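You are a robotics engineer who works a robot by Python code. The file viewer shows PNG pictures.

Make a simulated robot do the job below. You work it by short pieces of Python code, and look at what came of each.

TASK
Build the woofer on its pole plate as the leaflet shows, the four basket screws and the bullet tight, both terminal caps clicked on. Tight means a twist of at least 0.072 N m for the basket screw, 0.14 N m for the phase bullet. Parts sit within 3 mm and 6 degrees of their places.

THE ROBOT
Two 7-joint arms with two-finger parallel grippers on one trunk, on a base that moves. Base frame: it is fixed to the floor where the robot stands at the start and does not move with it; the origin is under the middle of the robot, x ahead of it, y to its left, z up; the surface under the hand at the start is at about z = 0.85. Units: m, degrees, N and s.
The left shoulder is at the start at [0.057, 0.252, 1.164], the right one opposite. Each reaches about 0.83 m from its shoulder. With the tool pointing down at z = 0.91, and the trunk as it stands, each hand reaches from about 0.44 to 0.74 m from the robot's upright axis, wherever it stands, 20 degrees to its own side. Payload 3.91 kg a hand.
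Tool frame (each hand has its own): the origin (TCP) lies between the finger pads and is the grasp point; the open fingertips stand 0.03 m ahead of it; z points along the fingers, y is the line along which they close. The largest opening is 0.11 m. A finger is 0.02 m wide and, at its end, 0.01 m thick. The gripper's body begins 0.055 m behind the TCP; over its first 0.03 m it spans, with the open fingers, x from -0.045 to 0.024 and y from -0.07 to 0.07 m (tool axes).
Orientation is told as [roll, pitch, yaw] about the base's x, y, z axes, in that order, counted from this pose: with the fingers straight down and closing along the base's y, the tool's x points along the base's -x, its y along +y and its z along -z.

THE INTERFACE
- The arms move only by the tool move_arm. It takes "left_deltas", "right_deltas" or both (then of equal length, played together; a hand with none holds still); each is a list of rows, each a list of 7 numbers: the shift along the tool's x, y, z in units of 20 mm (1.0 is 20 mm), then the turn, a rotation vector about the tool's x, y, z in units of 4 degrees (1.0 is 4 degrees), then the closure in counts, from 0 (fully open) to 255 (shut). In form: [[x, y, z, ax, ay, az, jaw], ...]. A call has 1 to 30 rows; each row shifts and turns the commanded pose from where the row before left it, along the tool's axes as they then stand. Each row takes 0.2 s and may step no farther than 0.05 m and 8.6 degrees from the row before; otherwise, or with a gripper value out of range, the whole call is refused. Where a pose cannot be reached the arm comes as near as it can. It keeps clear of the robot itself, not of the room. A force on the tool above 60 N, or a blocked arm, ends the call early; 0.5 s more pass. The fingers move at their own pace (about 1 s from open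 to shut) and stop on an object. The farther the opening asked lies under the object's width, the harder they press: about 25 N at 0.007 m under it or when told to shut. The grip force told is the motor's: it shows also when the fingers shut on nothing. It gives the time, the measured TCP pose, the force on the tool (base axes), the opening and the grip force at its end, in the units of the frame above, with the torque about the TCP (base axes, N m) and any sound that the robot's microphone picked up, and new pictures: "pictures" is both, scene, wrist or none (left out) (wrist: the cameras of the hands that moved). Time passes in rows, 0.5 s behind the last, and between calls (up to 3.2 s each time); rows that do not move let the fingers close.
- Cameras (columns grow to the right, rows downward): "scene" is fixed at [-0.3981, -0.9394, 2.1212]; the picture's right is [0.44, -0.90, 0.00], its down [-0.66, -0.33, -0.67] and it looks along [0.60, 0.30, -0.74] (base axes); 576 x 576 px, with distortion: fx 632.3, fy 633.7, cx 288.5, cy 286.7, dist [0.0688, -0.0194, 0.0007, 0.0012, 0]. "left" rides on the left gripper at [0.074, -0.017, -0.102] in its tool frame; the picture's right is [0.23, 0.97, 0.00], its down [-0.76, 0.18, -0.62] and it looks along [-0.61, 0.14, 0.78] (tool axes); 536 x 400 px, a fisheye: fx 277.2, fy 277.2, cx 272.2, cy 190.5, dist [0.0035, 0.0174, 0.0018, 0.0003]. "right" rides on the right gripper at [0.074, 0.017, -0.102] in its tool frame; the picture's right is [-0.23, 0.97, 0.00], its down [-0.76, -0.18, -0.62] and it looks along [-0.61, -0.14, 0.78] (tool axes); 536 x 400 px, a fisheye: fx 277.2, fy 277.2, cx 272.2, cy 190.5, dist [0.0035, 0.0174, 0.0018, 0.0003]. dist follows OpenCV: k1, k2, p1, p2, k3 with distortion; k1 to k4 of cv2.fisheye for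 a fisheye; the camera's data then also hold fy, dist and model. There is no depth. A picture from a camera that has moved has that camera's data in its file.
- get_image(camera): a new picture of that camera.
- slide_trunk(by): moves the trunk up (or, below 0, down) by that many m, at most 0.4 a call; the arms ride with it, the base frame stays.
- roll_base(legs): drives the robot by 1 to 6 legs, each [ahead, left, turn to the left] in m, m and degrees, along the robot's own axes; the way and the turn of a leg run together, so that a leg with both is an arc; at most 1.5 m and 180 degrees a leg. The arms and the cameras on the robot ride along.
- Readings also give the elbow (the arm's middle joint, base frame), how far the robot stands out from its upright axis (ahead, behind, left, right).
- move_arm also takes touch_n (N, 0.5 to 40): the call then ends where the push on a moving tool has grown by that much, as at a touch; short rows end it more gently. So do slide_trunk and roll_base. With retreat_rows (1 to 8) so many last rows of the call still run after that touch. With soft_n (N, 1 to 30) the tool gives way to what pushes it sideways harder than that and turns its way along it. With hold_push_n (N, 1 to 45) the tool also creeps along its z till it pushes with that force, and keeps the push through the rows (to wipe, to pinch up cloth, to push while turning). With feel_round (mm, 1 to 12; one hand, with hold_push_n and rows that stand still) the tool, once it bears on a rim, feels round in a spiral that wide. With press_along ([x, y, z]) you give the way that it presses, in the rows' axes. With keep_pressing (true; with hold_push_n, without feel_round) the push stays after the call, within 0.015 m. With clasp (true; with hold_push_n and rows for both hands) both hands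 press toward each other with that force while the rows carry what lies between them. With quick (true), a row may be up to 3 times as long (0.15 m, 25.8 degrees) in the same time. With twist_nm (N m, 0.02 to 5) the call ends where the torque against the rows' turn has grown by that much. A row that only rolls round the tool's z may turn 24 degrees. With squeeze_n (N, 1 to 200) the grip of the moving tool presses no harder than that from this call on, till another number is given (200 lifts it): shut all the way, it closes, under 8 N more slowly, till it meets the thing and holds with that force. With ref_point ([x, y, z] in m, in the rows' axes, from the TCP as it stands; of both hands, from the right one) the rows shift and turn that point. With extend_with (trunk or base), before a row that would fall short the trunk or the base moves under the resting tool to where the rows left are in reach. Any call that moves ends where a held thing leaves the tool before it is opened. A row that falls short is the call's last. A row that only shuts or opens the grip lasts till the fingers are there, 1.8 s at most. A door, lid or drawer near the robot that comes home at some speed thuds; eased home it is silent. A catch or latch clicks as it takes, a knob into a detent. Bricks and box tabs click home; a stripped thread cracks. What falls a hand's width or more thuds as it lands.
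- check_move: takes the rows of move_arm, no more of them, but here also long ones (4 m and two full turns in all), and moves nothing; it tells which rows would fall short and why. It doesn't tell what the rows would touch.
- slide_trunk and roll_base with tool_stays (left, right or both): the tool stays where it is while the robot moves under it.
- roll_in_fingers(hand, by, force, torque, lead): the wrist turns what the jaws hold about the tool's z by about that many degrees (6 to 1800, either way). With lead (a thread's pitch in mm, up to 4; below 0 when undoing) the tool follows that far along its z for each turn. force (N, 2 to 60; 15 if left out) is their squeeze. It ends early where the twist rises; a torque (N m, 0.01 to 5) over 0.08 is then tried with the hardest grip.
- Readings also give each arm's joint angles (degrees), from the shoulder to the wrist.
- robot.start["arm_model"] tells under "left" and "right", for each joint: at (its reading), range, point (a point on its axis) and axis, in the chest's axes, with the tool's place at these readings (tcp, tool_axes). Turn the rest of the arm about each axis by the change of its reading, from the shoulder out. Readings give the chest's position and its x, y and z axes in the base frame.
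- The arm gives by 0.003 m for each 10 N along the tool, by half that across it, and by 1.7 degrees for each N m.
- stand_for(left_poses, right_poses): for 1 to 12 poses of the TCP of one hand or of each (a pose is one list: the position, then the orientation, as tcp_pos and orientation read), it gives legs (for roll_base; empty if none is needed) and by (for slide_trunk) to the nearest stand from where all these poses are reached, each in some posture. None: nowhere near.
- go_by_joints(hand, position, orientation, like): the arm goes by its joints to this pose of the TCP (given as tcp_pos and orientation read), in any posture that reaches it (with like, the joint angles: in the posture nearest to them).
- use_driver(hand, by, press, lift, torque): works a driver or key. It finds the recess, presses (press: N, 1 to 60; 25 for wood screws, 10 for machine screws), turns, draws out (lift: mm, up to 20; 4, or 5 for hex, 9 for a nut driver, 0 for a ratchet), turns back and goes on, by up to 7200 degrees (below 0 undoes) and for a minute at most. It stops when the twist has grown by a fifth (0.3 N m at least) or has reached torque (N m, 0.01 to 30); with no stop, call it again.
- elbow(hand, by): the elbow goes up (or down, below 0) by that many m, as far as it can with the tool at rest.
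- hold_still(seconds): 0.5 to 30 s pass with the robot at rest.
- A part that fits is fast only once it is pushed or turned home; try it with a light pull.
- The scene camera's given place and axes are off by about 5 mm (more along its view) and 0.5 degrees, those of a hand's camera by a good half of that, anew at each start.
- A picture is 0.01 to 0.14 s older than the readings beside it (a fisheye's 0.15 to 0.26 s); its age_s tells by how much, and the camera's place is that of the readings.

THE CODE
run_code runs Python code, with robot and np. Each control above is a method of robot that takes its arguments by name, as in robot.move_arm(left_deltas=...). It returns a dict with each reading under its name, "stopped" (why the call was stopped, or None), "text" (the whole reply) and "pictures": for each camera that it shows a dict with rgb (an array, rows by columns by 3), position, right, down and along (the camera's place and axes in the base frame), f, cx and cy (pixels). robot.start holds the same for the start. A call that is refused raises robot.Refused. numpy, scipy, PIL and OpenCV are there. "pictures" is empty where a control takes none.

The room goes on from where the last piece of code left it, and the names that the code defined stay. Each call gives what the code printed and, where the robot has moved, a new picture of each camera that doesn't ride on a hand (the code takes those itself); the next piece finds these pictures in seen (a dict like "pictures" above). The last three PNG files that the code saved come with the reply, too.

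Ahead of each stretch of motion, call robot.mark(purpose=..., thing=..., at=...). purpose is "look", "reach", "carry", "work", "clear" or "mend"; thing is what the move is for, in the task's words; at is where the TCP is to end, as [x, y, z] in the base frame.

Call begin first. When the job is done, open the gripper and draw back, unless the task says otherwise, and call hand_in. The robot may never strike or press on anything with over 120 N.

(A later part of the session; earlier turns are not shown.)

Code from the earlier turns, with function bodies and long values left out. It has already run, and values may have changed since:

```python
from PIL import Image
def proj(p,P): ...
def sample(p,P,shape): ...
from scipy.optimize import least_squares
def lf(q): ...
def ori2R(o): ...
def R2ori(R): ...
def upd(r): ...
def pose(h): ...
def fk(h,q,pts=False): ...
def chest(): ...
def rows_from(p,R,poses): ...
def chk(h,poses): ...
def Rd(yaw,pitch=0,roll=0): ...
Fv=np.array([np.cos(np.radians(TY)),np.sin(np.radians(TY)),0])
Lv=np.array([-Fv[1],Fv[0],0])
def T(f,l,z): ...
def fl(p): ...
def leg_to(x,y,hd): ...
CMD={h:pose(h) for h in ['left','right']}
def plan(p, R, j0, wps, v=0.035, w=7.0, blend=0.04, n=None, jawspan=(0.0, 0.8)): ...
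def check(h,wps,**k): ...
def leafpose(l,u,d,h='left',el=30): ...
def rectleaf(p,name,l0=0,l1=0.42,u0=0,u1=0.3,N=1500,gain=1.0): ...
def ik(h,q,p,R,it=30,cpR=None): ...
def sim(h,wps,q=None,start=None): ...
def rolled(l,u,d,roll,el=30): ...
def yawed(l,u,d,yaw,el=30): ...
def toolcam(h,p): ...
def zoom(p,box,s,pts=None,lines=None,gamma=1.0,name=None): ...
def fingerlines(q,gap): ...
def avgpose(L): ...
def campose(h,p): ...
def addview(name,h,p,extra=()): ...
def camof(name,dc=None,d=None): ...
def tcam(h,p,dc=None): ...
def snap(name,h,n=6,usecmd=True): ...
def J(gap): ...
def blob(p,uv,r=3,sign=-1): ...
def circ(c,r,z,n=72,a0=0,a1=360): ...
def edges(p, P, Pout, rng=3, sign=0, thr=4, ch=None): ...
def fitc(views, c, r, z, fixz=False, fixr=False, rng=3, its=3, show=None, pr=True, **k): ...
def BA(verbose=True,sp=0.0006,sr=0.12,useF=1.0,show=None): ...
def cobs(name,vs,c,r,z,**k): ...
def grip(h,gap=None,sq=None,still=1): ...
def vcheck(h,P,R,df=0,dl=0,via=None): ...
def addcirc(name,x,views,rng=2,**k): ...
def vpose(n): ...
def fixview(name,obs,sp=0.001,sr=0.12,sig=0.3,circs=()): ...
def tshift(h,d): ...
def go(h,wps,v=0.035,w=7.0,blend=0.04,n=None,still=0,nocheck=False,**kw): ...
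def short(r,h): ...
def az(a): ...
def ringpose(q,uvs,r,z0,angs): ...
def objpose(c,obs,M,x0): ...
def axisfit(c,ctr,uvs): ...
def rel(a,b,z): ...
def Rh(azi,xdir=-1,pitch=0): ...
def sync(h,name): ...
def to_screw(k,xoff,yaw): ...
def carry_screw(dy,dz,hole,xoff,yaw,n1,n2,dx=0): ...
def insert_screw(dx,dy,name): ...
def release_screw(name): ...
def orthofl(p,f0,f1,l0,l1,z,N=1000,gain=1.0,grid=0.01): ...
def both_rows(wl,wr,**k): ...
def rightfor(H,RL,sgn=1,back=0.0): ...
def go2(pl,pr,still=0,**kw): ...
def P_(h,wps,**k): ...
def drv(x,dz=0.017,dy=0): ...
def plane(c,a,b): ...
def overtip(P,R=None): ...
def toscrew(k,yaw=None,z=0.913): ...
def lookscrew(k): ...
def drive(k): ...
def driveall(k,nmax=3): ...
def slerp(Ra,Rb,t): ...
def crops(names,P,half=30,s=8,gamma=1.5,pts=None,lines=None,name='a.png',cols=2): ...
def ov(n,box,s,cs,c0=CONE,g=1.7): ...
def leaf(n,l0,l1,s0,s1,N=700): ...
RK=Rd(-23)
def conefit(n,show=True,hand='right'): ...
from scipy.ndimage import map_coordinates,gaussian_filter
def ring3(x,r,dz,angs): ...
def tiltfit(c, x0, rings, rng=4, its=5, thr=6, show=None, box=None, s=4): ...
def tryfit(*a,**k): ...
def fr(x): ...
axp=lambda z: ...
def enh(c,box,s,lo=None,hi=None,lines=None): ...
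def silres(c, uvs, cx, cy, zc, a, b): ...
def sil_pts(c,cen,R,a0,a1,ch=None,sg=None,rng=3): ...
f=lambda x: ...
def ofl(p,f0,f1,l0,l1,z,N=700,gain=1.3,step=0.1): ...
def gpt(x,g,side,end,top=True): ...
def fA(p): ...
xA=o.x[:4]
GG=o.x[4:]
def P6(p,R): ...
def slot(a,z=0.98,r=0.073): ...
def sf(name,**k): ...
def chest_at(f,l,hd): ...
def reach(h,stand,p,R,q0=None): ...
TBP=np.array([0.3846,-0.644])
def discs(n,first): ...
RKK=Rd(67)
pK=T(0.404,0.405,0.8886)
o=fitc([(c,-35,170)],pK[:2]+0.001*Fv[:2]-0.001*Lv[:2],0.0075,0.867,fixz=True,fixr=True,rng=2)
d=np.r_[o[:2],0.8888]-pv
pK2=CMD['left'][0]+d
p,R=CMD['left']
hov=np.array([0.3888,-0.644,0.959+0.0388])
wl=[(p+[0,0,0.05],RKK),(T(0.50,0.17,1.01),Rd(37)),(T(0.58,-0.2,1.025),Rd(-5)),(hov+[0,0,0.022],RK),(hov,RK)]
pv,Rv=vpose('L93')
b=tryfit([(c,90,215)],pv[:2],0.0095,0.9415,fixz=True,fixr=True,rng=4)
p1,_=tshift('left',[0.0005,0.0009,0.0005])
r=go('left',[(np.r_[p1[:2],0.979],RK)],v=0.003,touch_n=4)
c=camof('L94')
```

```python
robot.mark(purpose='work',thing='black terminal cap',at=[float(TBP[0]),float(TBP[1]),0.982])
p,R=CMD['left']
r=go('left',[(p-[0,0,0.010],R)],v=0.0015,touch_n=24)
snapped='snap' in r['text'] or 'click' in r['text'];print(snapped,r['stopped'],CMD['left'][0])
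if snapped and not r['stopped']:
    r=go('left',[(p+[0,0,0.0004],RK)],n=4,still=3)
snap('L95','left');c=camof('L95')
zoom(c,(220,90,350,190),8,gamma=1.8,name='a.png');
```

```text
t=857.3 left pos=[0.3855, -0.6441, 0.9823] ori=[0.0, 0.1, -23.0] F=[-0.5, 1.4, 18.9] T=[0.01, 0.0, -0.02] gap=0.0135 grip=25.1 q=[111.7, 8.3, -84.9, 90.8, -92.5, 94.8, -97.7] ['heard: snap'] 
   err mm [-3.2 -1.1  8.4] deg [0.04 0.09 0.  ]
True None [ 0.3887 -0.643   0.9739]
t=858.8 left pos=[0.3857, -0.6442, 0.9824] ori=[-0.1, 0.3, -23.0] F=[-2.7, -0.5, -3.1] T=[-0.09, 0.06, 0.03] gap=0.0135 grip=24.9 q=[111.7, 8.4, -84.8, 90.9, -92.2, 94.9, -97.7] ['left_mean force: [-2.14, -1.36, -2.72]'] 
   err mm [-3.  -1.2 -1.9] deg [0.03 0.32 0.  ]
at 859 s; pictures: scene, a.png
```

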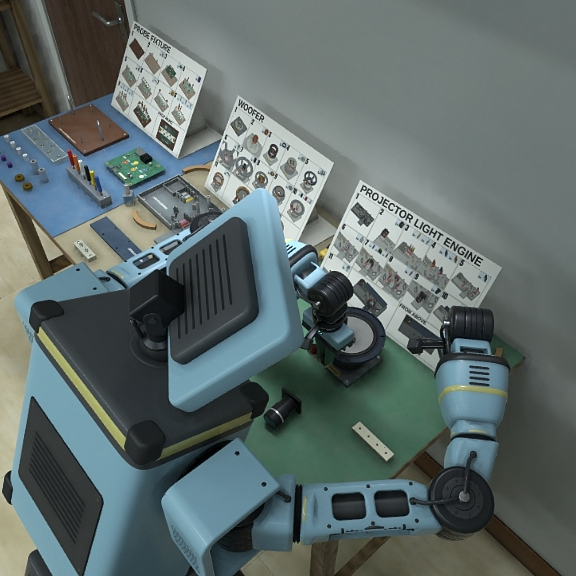

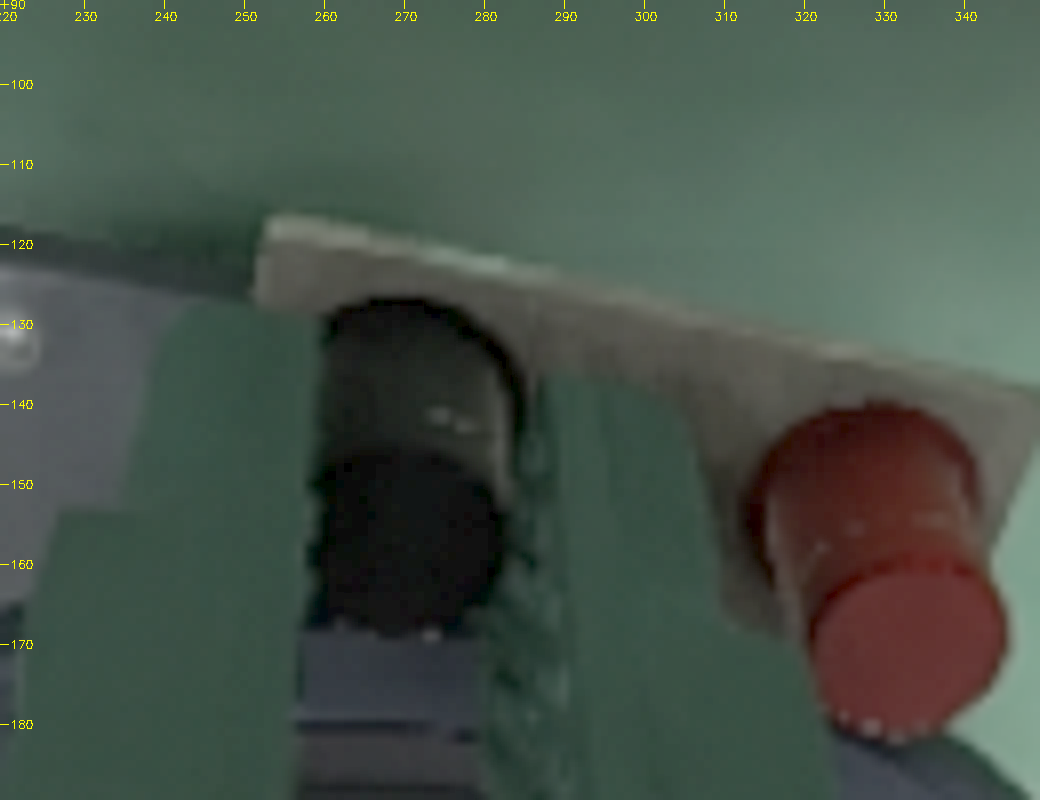

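```python
p,R=CMD['left']
mA=xA[:2]+0.07435*az(xA[2])[:2]
pA=np.r_[mA,0.8602-0.0045+0.0314]
wl=[(p+[0,0,0.035],RK),(T(0.65,-0.27,1.015),RK),(T(0.678,-0.16,0.96),RK),(pA+[0,0,0.022],RK)]
check('left',wl+[(pA,RK)]);q=sim('left',wl+[(pA,RK)])
sim('left',[(pA+[0,0,0.1],RK),(slot(-22.7,1.01),Rd(67.3)),(slot(-22.7,0.98),Rd(67.3))],q=q,start=(pA,RK))
robot.mark(purpose='clear',thing='black terminal cap',at=[float(x) for x in p+[0,0,0.035]])
r=grip('left',gap=0.025,still=0)
robot.mark(purpose='reach',thing='gasket segment',at=[float(x) for x in pA])
r=go('left',wl,blend=0.03,still=2)
snap('L96','left');snap('sc96','scene');c=camof('L96');pv,Rv=vpose('L96')
def gout(x,g,z,n=30):
    a=np.radians(np.linspace(x[2]-g[2],x[2]+g[2],n));P=lambda r,a:np.c_[x[0]+r*np.cos(a),x[1]+r*np.sin(a),np.full(len(a),z)]
    return np.vstack([P(g[0],a),P(g[1],a[::-1]),P(g[0],a[:1])])
zoom(c,(190,10,370,240),5,gamma=1.3,lines=[proj(c,gout(xA,GG,xA[3]))],name='a.png')
zoom(camof('sc96'),(300,295,390,375),11,gamma=1.4,name='c.png');
```

```text
left 14 every row is in reach
   [115.   8. -82.  90. -89.  98. -98.] 0.0
   [ 114.   33.  -81.   99.  -89.   98. -115.] 0.0001
   [ 108.   46.  -83.   95.  -94.   93. -131.] 0.0001
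   [ 104.   46.  -85.   94.  -98.   88. -132.] 0.0001
   [ 102.   45.  -86.   93.  -99.   85. -133.] 0.0001
   [ 111.   46.  -82.   95.  -92.   96. -132.] 0.0001
   [116.  -9. -83.  32. -95.  95. -48.] 0.0
   [113.  -9. -84.  33. -96.  93. -48.] 0.0
t=859.5 left pos=[0.3874, -0.6419, 0.9835] ori=[-0.1, 0.3, -23.0] F=[-0.5, 0.5, 0.7] T=[0.04, 0.02, 0.02] gap=0.0249 grip=0.0 q=[111.8, 8.5, -84.7, 90.8, -92.2, 95.0, -97.8] ['left_mean force: [-1.1, -0.62, -0.88]'] 
t=862.5 left pos=[0.5658, -0.4053, 0.9098] ori=[-0.1, 0.3, -23.0] F=[-0.8, -0.4, -0.6] T=[0.0, -0.02, 0.0] gap=0.0249 grip=0.0 q=[103.1, 45.6, -84.8, 93.6, -97.7, 87.9, -132.1] ['left_mean force: [-0.49, -0.31, -0.42]'] 
   err mm [-1.8 -0.2  0.7] deg [0.03 0.32 0.  ]
at 863 s; pictures: scene, a.png, c.png
```

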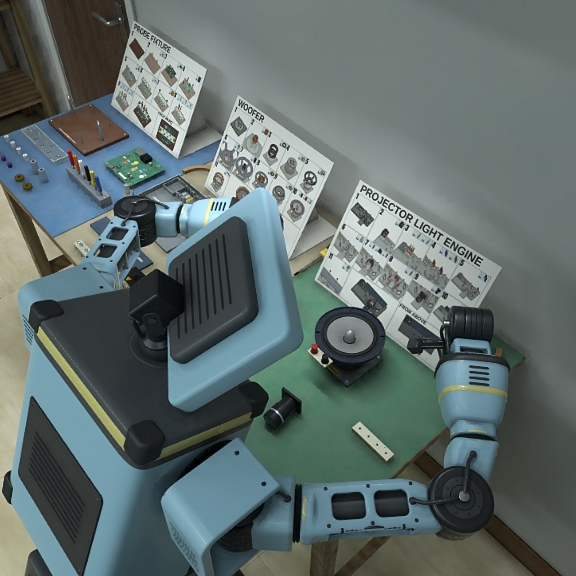

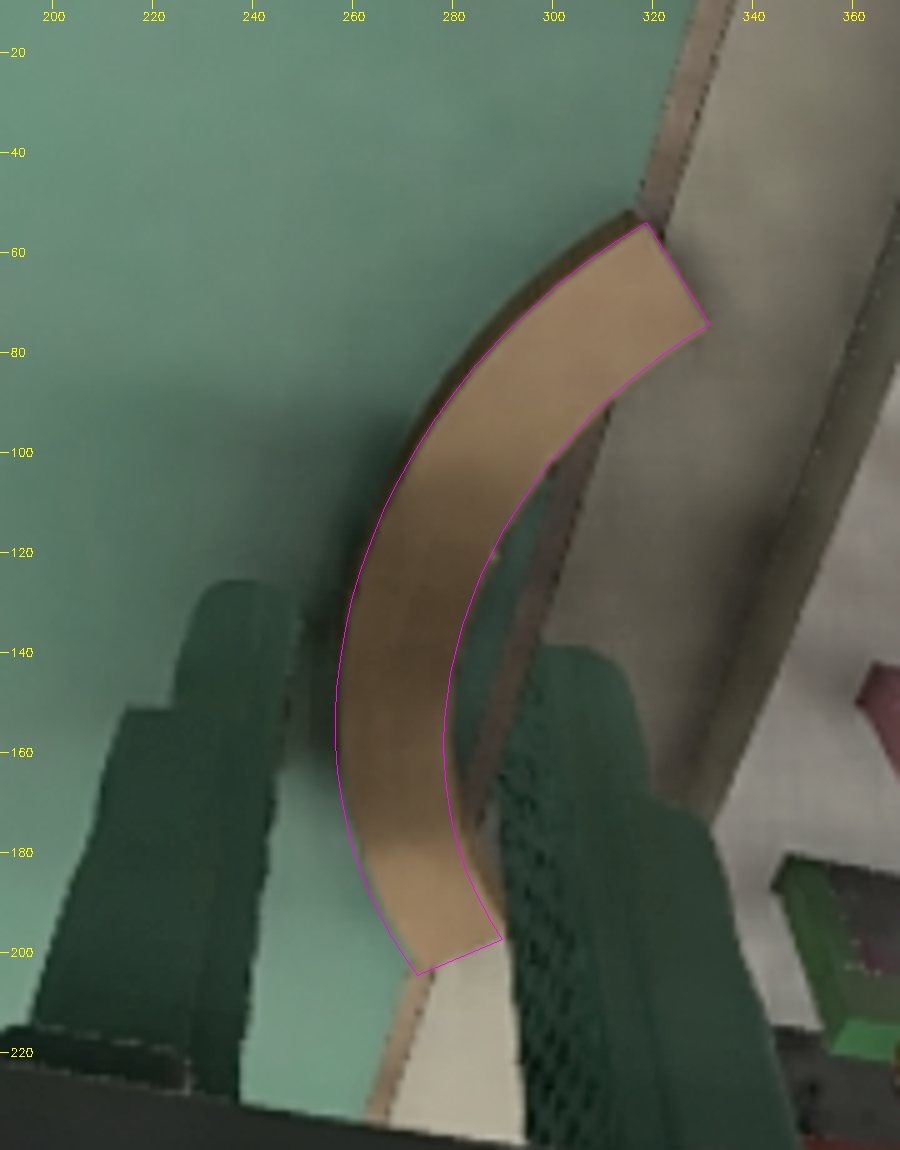

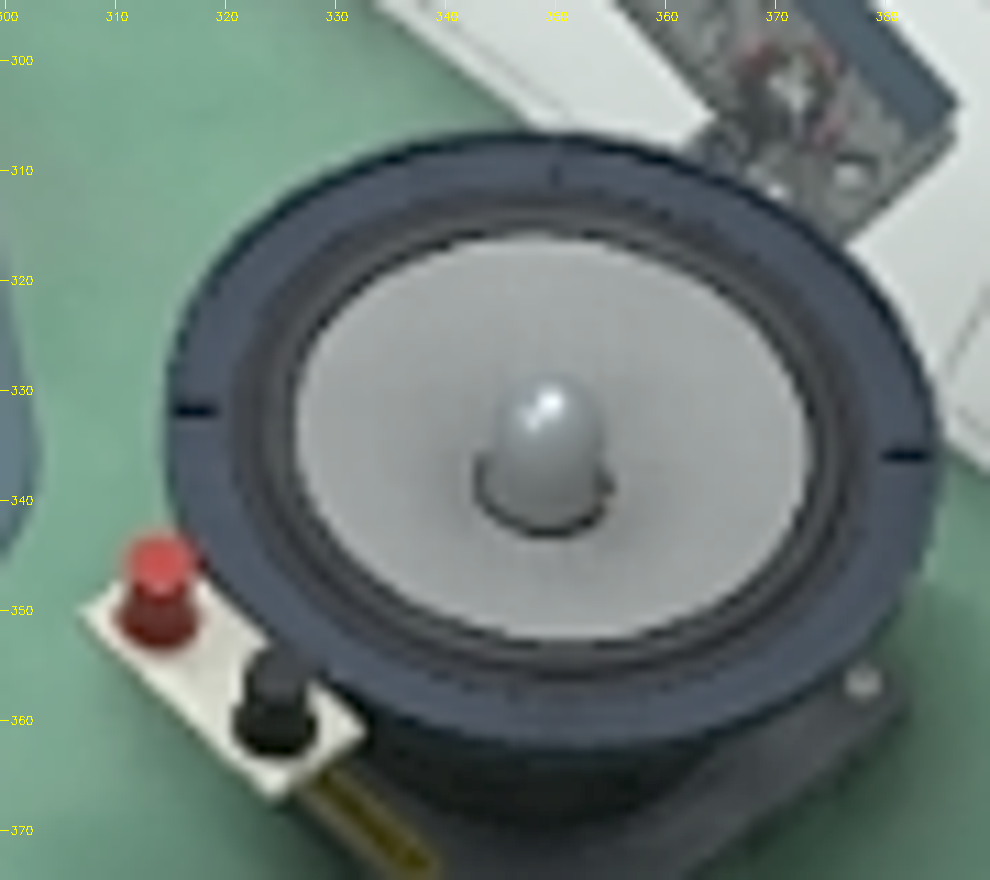

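```python
def gsamp(x,g,z):
    # points on top outline with outward normals (3d) ; ids
    out=[]
    for a in np.linspace(-g[2]+2,g[2]-2,40):
        u=az(x[2]+a);c0=np.r_[x[:2],z];out.append((c0+g[1]*u,u,'o',a));out.append((c0+g[0]*u,-u,'i',a))
    for e in(-1,1):
        u=az(x[2]+e*g[2]);t=e*az(x[2]+e*g[2]+90)
        for r in np.linspace(g[0]+0.002,g[1]-0.002,10): out.append((np.r_[x[:2],z]+r*u,t,'e',e*g[2]))
    return np.array([o[0] for o in out]),np.array([o[1] for o in out]),np.array([o[2] for o in out]),np.array([o[3] for o in out])
def cork(c):
    g=gaussian_filter(c['rgb'].astype(float),(0.6,0.6,0));return g[...,0]*1.0-0.45*g[...,1]-0.25*g[...,2]
def gfit(c,x0,z,g=None,skip=None,free='',rng=4,its=5,thr=2.5,show=None,box=None,s=5,pr=True):
    g0=np.array(GG[:3] if g is None else g,float);I=cork(c);p=np.r_[x0[:3],z,g0]
    idx=[0,1,2]+([3] if 'z' in free else [])+([4,5,6] if 'g' in free else [])
    for it in range(its):
        P,N,K,A=gsamp(p[:3],p[4:],p[3]);U=proj(c,P);Tn=np.cross(N,[0,0,1]);t=proj(c,P+0.0005*Tn)-U;t/=np.linalg.norm(t,axis=1,keepdims=True)
        nn=np.c_[t[:,1],-t[:,0]];nn*=np.sign(((proj(c,P+0.001*N)-U)*nn).sum(1))[:,None]
        w=max(rng-it,1.5);k=np.arange(-w,w+.01,0.1);Q=U[:,None]+k[None,:,None]*nn[:,None]
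        f=lambda Q:map_coordinates(I,[Q[...,1],Q[...,0]],order=1,mode='nearest')
        d=f(Q-0.7*nn[:,None])-f(Q+0.7*nn[:,None]);i=d.argmax(1)
        ok=(d.max(1)>thr)&(i>0)&(i<len(k)-1)&(U>2).all(1)&(U[:,0]<I.shape[1]-3)
        if skip is not None: ok&=~skip(K,A,U)
        E=U+k[i][:,None]*nn
        def fr(v):
            q=p.copy();q[idx]=v;return (((proj(c,gsamp(q[:3],q[4:],q[3])[0])-E)*nn).sum(1))[ok]
        o=least_squares(fr,p[idx],x_scale=np.array([.001,.001,1,.001,.001,.001,1])[idx],loss='soft_l1',f_scale=0.3);p[idx]=o.x
    if pr: print('gasket',np.round(p,4),'n',ok.sum(),'ends',(ok&(K=='e')).sum(),'medres %.2f'%np.median(abs(o.fun)))
    if show: zoom(c,box,s,gamma=1.4,lines=[proj(c,gout(p[:3],p[4:],p[3]))],pts=E[ok],name=show)
    return p
pg=gfit(c,xA,0.8605,free='g',show='a.png',box=(190,10,370,240))
```

```text
gasket [   0.5951   -0.3376 -112.5387    0.8605    0.0653    0.0796   42.8437] n 99 ends 19 medres 0.18
at 863 s; pictures: a.png
```

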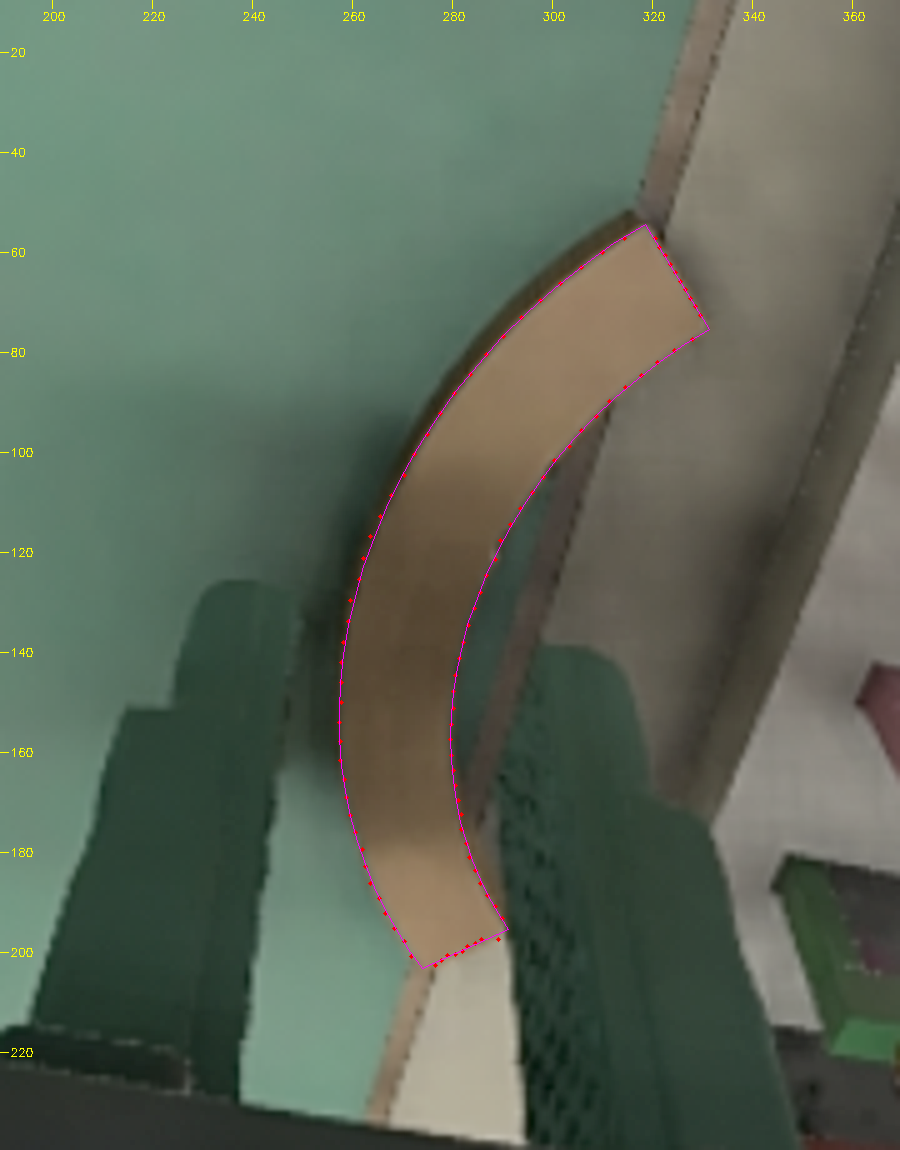

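```python
GG=np.array([0.0653,0.0796,42.85,0.011])
def ggrasp(pg,da,h,view,sgn=1,zt=None):
    # command pose for pinching at angle da from the middle; sgn=+1: convex side toward -y
    pv,Rv=vpose(view);a=pg[2]+da
    tgt=np.r_[pg[:2]+0.0721*az(a)[:2],pg[3]-0.005+0.0308]
    yaw=a+90*sgn;dy=(yaw-R2ori(Rv)[2]+180)%360-180
    return CMD[h][0]+(tgt-pv),Rd(R2ori(CMD[h][1])[2]+dy)
pg_,Rg_=ggrasp(pg,0,'left','L96');print(pg_,R2ori(Rg_))
r=go('left',[(pg_+[0,0,0.012],Rg_),(pg_,Rg_)],v=0.008)
r=grip('left',sq=12,still=2)
snap('L97','left');c=camof('L97');pv,Rv=vpose('L97')
def inhand(view,pg):
    pv,Rv=vpose(view);ct=Rv.T@(np.r_[pg[:2],pg[3]]-pv);u=Rv.T@az(pg[2]);ang=np.degrees(np.arctan2(u[1],u[0]));print('in hand centre',ct,'mid dir (tool)',round(ang,2));return ct,u
pgA=gfit(c,pg,0.8605,free='z',show='a.png',box=(190,10,370,240),skip=lambda K,A,U:(abs(A)<14)|((K=='i')&(A>0)))
ctA,uA=inhand('L97',pgA)
```

```text
[ 0.5687 -0.404   0.8859] [  0.       0.     -22.5613]
t=863.8 left pos=[0.5668, -0.4034, 0.8854] ori=[0.1, 0.4, -22.3] F=[0.1, -0.4, 0.2] T=[-0.01, 0.0, 0.02] gap=0.0249 grip=0.0 q=[100.9, 45.3, -85.6, 92.6, -99.3, 85.7, -132.2]  
   err mm [-1.9  0.6 -0.5] deg [0.25 0.33 0.26]
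t=865.2 left pos=[0.5668, -0.4042, 0.8855] ori=[0.2, 0.4, -22.5] F=[0.0, 0.1, -1.1] T=[0.02, -0.03, 0.04] gap=0.0144 grip=12.2 q=[101.0, 45.3, -85.5, 92.8, -99.3, 85.8, -132.1] ['left_mean force: [0.02, 0.04, 0.04]'] 
gasket [   0.5951   -0.3378 -112.4677    0.8615    0.0653    0.0796   42.85  ] n 52 ends 15 medres 0.12
in hand centre [-0.0005  0.0719  0.0247] mid dir (tool) -90.1
at 865 s; pictures: scene, a.png
```

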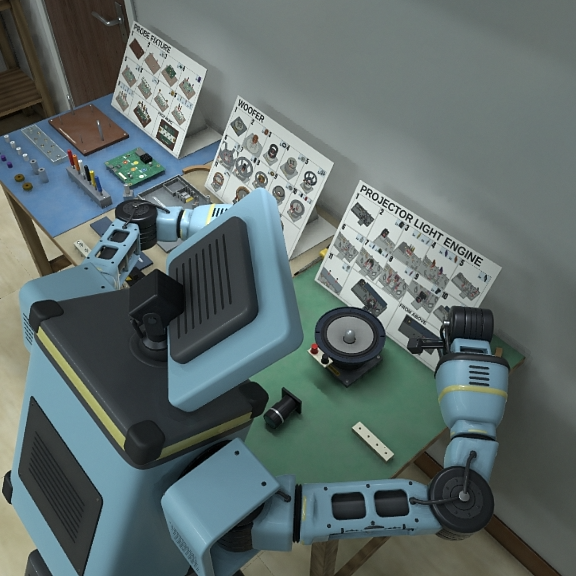

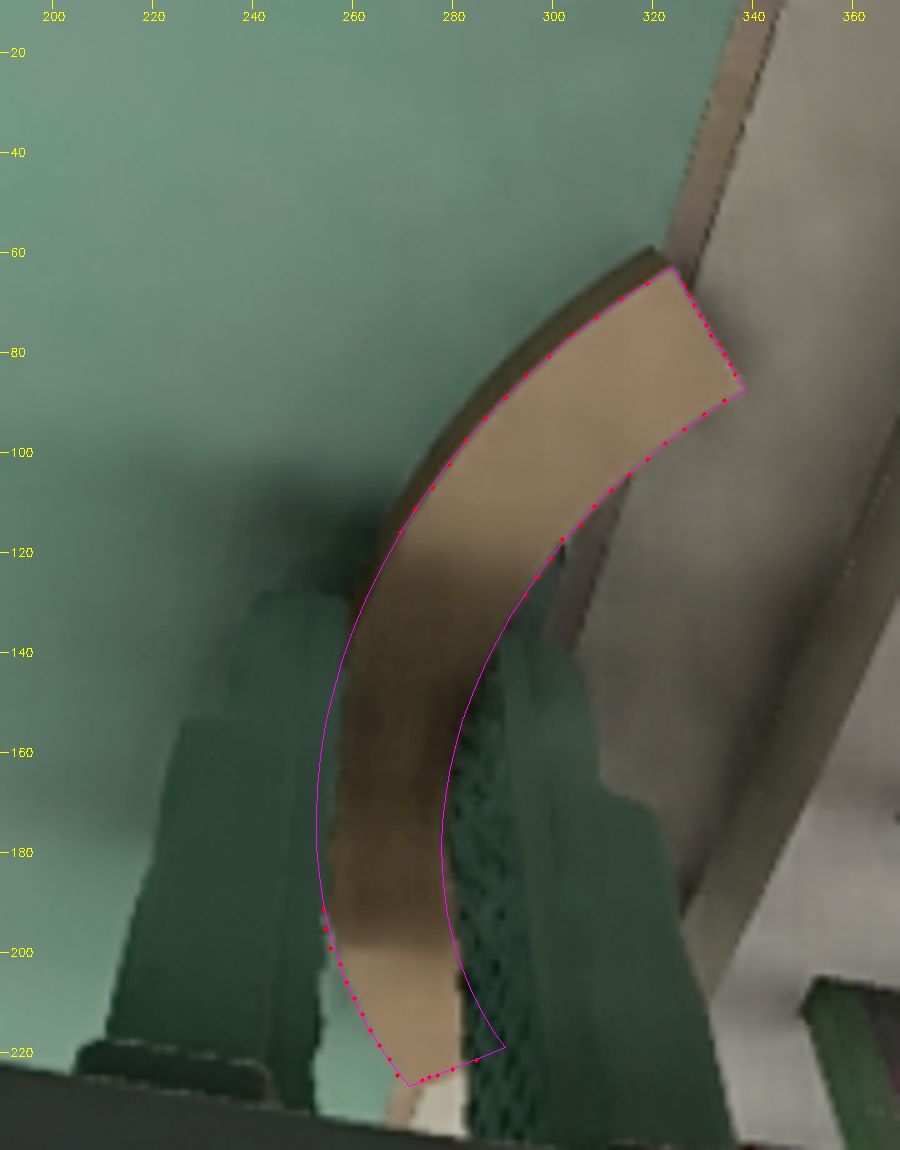

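```python
PWL=np.array([0.4825,-0.6657])
def gplace(ct,u,a,zb,cen=None,inset=0.0005):
    # tool pose so that gasket mid points to azimuth a, its bottom at zb
    cen=PWL if cen is None else cen
    ang=np.degrees(np.arctan2(u[1],u[0]))  # tool-frame angle; world azimuth = yaw+180-ang
    yaw=a-180+ang;R=Rd(yaw)
    c=np.r_[cen-inset*az(a)[:2],zb+GG[3]]
    return c-R@ct,R
ctA[2]=0.0253
hp,hR=gplace(ctA,uA,-22.9,0.951);print(hp,R2ori(hR),hR@uA,az(-22.9))
p,R=CMD['left']
wl=[(p+[0,0,0.07],R),(T(0.72,-0.27,1.015),Rd(20)),(hp+[0,0,0.025],hR),(hp,hR)]
robot.mark(purpose='carry',thing='gasket segment',at=[float(x) for x in hp-[0,0,0.0085]])
r=go('left',wl,blend=0.025,still=2)
snap('L98','left');snap('sc98','scene');c=camof('L98');pv,Rv=vpose('L98')
zoom(c,(180,10,480,250),4,gamma=1.5,name='a.png')
zoom(camof('sc98'),(300,285,400,375),10,gamma=1.4,name='c.png');
```

```text
[ 0.548  -0.6941  0.9873] [ 0.      0.     66.9978] [ 0.9212 -0.3891  0.0012] [ 0.9212 -0.3891  0.    ]
t=869.3 left pos=[0.5459, -0.695, 0.9858] ori=[0.3, -0.1, 67.1] F=[0.0, -0.2, -0.3] T=[-0.01, 0.0, -0.02] gap=0.0144 grip=11.7 q=[114.0, -8.7, -83.5, 34.0, -95.7, 93.5, -47.5] ['left_mean force: [-0.09, -0.36, -0.45]'] 
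   err mm [-2.1 -0.9 -1.5] deg [0.21 0.24 0.1 ]
at 869 s; pictures: scene, a.png, c.png
```

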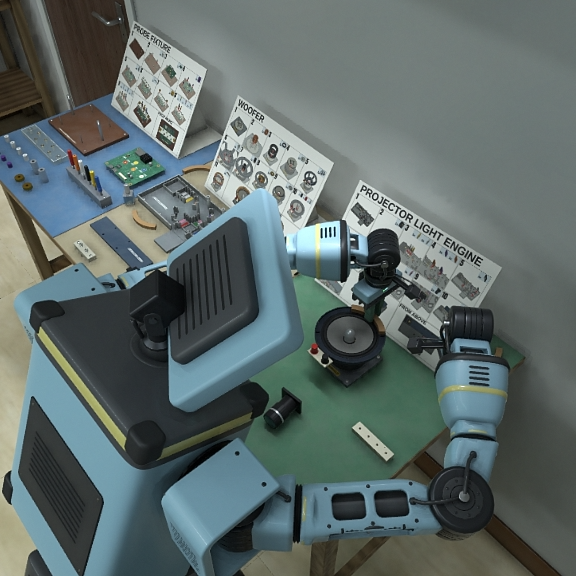

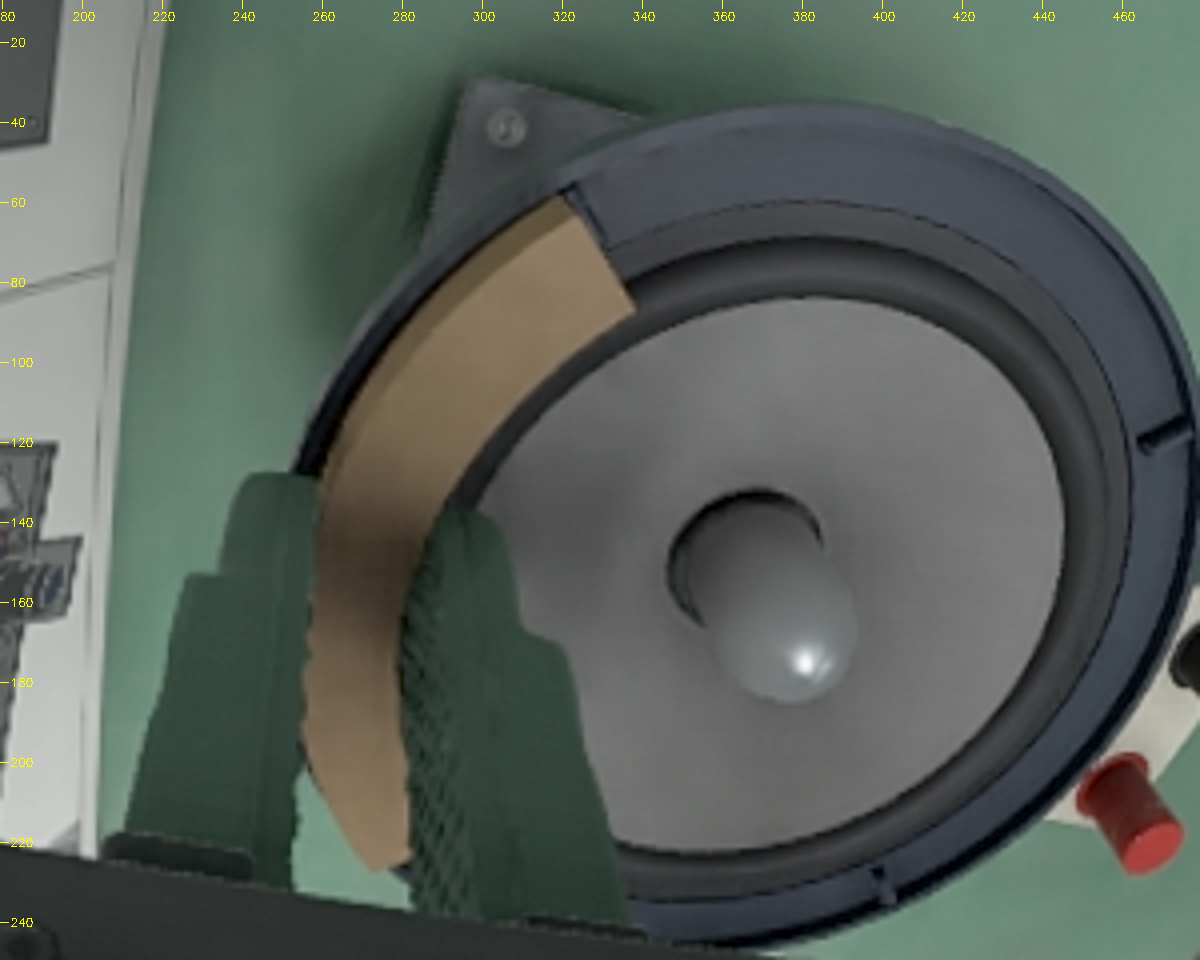

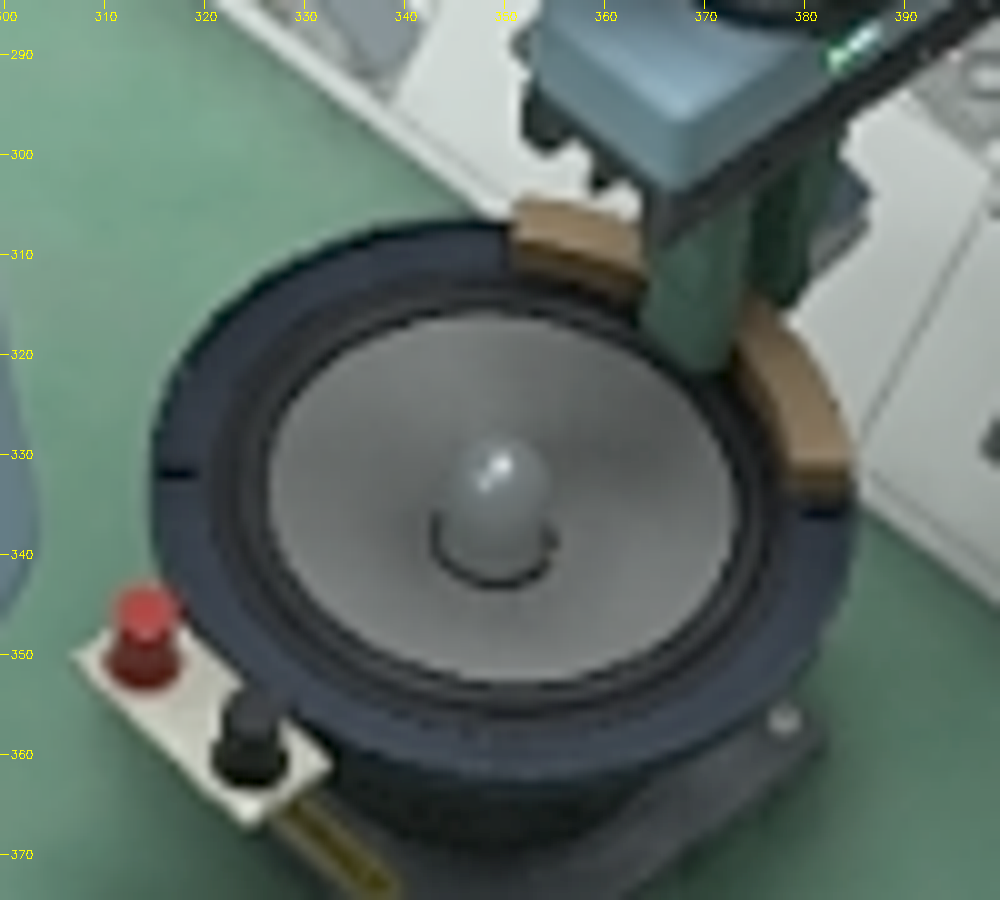

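```python
c=camof('L98');pv,Rv=vpose('L98')
oc=fitc([(c,60,300)],PWL,0.0544,0.9425,fixr=True,rng=3)
os2=tryfit([(c,110,285)],oc[:2],0.0686,oc[3],fixz=True,rng=1.5)
g0=np.r_[(pv+Rv@ctA)[:2],-22.9]
pgh=gfit(c,g0,(pv+Rv@ctA)[2],skip=lambda K,A,U:(abs(A)<14)|((K=='i')&(A>0)))
print('gasket centre - cone centre (f,l) mm',np.round((fl(np.r_[pgh[:2],0])-fl(np.r_[oc[:2],0]))*1000,2),'bottom above seat',pgh[3]-0.011-oc[3])
def ribs(c,cen,z,a0=22.1,r0=0.070,r1=0.0795): return [proj(c,[np.r_[cen[:2]+r*az(a0+90*k)[:2],z] for r in(r0,r1)]) for k in range(4)]
a=zoom(c,(305,45,345,95),16,gamma=1.8,lines=ribs(c,oc,oc[3]+0.003)+[proj(c,gout(pgh[:3],GG,oc[3]))])
b=zoom(c,(450,95,490,145),16,gamma=1.8,lines=ribs(c,oc,oc[3]+0.003))
Image.fromarray(np.hstack([a,b])).save('a.png')
```

```text
circle c=(0.4825,-0.6640) r=0.0544 z=0.9429 n=[60] medres=0.08
circle c=(0.4822,-0.6638) r=0.0695 z=0.9429 n=[41] medres=0.08
gasket [  0.4809  -0.6654 -22.9109   0.9615   0.0653   0.0796  42.85  ] n 48 ends 11 medres 0.18
gasket centre - cone centre (f,l) mm [-0.92 -1.92] bottom above seat 0.007598476616583305
at 869 s; pictures: a.png
```

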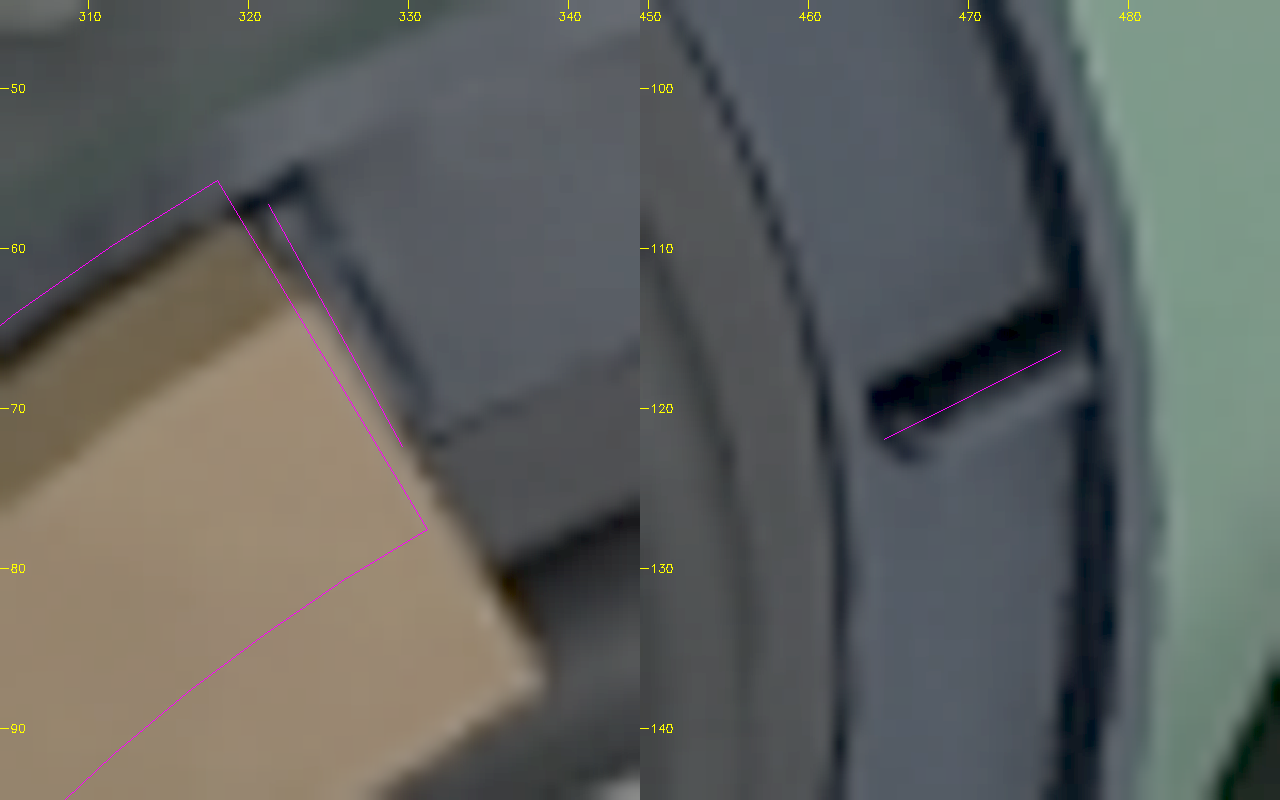

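```python
p,R=CMD['left'];p1=p+0.0002*Fv+0.0020*Lv
r=go('left',[(p1-[0,0,0.001],R)],n=1,still=1)
r=go('left',[(p1-[0,0,0.013],R)],v=0.003,touch_n=2.5)
if r['stopped']: CMD['left']=(np.r_[p1[:2],CMD['left'][0][2]],R)
def gcheck(n,h,ct,a,arc,skip,box=(180,10,480,250),u=None):
    snap(n,h);c=camof(n);pv,Rv=vpose(n)
    oc=fitc([(c,)+arc],PWL,0.0544,0.9425,fixr=True,rng=3)
    w=pv+Rv@ct
    pgh=gfit(c,np.r_[w[:2],a],w[2],skip=skip)
    d=np.r_[pgh[:2]-oc[:2],0]
    print('gasket centre - cone centre: radial %.2f tangential %.2f mm; az %.2f; bottom above seat %.1f mm'%(1000*d@az(a),1000*d@az(a+90),pgh[2],1000*(pgh[3]-0.011-oc[3])))
    zoom(c,box,4,gamma=1.5,name='a.png',lines=[proj(c,gout(pgh[:3],GG,pgh[3]))]+ribs(c,oc,oc[3]+0.0035))
    return pgh,oc
skA=lambda K,A,U:(abs(A)<14)|((K=='i')&(A>0))
gcheck('L99','left',ctA,-22.9,(60,300),skA);
```

```text
t=869.8 left pos=[0.5463, -0.6922, 0.9846] ori=[0.4, -0.1, 67.1] F=[-1.0, 0.2, -0.1] T=[0.0, -0.03, 0.02] gap=0.0144 grip=11.7 q=[114.0, -8.4, -83.4, 34.3, -95.7, 93.6, -47.5]  
   err mm [-2.7  0.1 -1.7] deg [0.25 0.33 0.1 ]
t=871.2 left pos=[0.5468, -0.6935, 0.9815] ori=[0.4, -0.1, 67.1] F=[0.1, 0.6, -0.5] T=[0.0, -0.03, 0.01] gap=0.0144 grip=12.5 q=[113.6, -8.4, -83.6, 34.2, -95.8, 93.2, -47.6] ["stopped in row 4 (left hand): the force on the tool changed by as much as was asked; the commanded pose now lies on the row's line, as far along as the tool got"] 
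   err mm [-2.2 -1.2  7.2] deg [0.25 0.33 0.1 ]
circle c=(0.4818,-0.6643) r=0.0544 z=0.9423 n=[60] medres=0.09
gasket [  0.4817  -0.664  -23.104    0.9566   0.0653   0.0796  42.85  ] n 47 ends 10 medres 0.21
gasket centre - cone centre: radial -0.17 tangential 0.23 mm; az -23.10; bottom above seat 3.3 mm
at 871 s; pictures: scene, a.png
```

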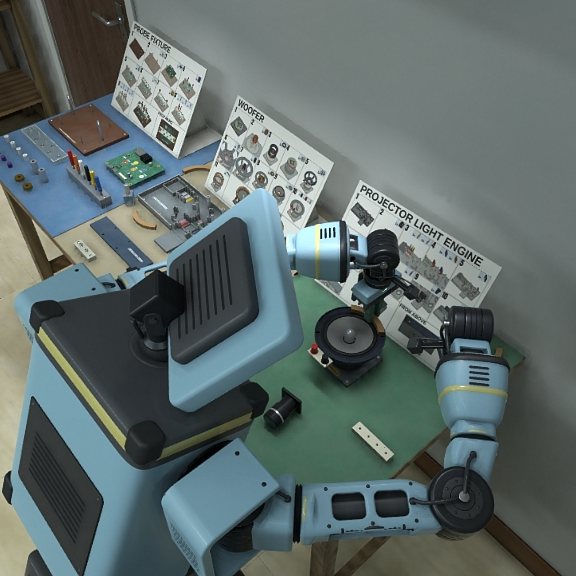

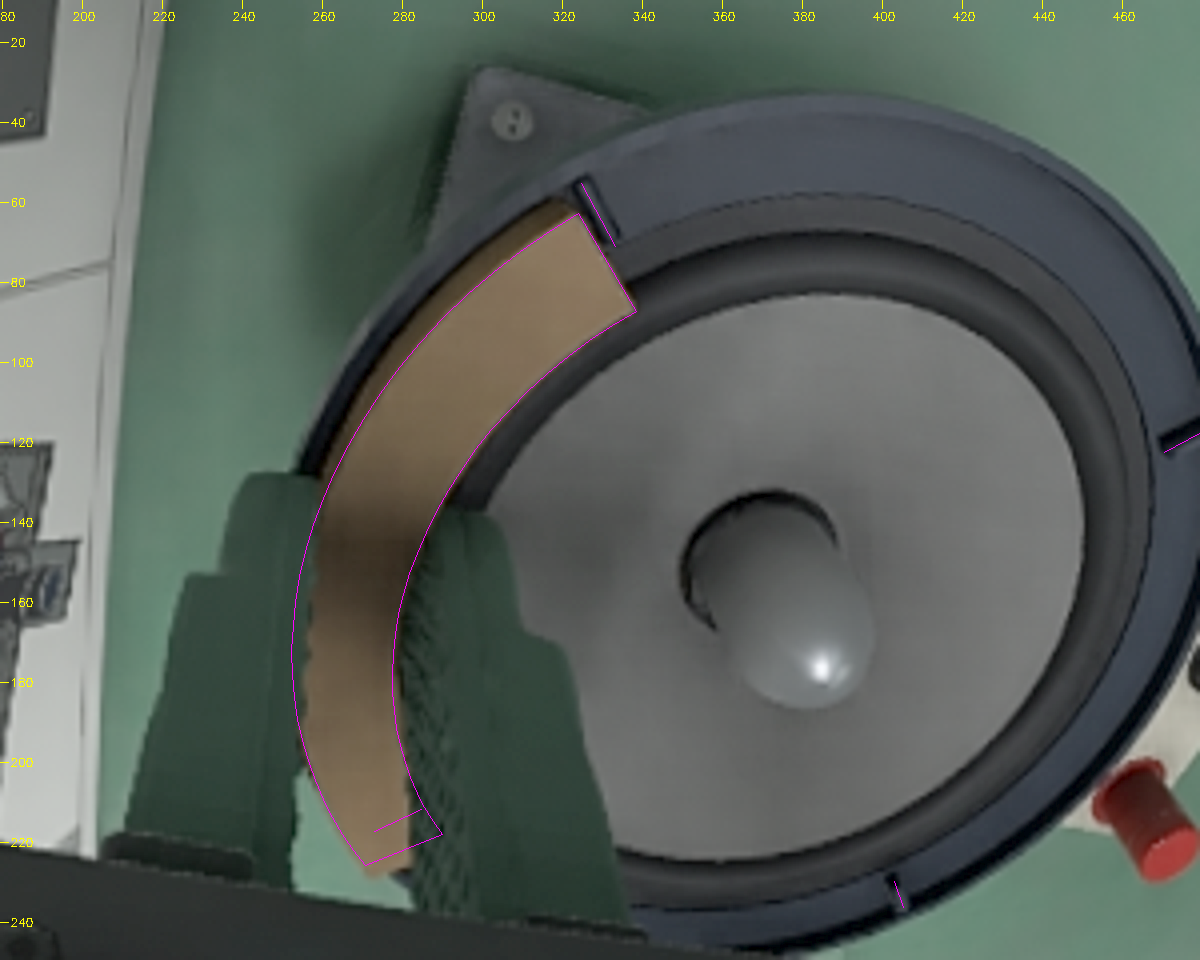

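```python
p,R=CMD['left'];p1=p-0.0009*Fv
r=go('left',[(p1,R)],n=1,still=1)
r=go('left',[(p1-[0,0,0.008],R)],v=0.002,touch_n=3.0)
if r['stopped']: CMD['left']=(np.r_[p1[:2],CMD['left'][0][2]],R)
gcheck('L100','left',ctA,-22.9,(60,300),skA);snap('sc100','scene')
zoom(camof('sc100'),(340,295,395,345),16,gamma=1.5,name='c.png');
```

```text
t=871.6 left pos=[0.5454, -0.6925, 0.9824] ori=[0.3, -0.2, 67.1] F=[0.2, -0.7, 0.1] T=[-0.01, 0.0, 0.03] gap=0.0144 grip=11.3 q=[113.6, -8.0, -83.6, 35.4, -95.8, 93.3, -46.8]  
   err mm [-2.8 -0.5  0.9] deg [0.3 0.2 0.1]
t=872.9 left pos=[0.5458, -0.6923, 0.9809] ori=[0.3, -0.1, 67.1] F=[0.7, -0.5, 0.3] T=[0.0, 0.0, 0.02] gap=0.0144 grip=12.1 q=[113.5, -8.0, -83.6, 35.2, -95.8, 93.2, -47.0] ["stopped in row 4 (left hand): the force on the tool changed by as much as was asked; the commanded pose now lies on the row's line, as far along as the tool got"] 
   err mm [-2.4 -0.3  7.4] deg [0.21 0.24 0.1 ]
circle c=(0.4821,-0.6639) r=0.0544 z=0.9422 n=[60] medres=0.09
gasket [  0.4809  -0.6634 -23.1713   0.9562   0.0653   0.0796  42.85  ] n 47 ends 10 medres 0.21
gasket centre - cone centre: radial -1.31 tangential 0.01 mm; az -23.17; bottom above seat 3.0 mm
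at 873 s; pictures: scene, a.png, c.png
```

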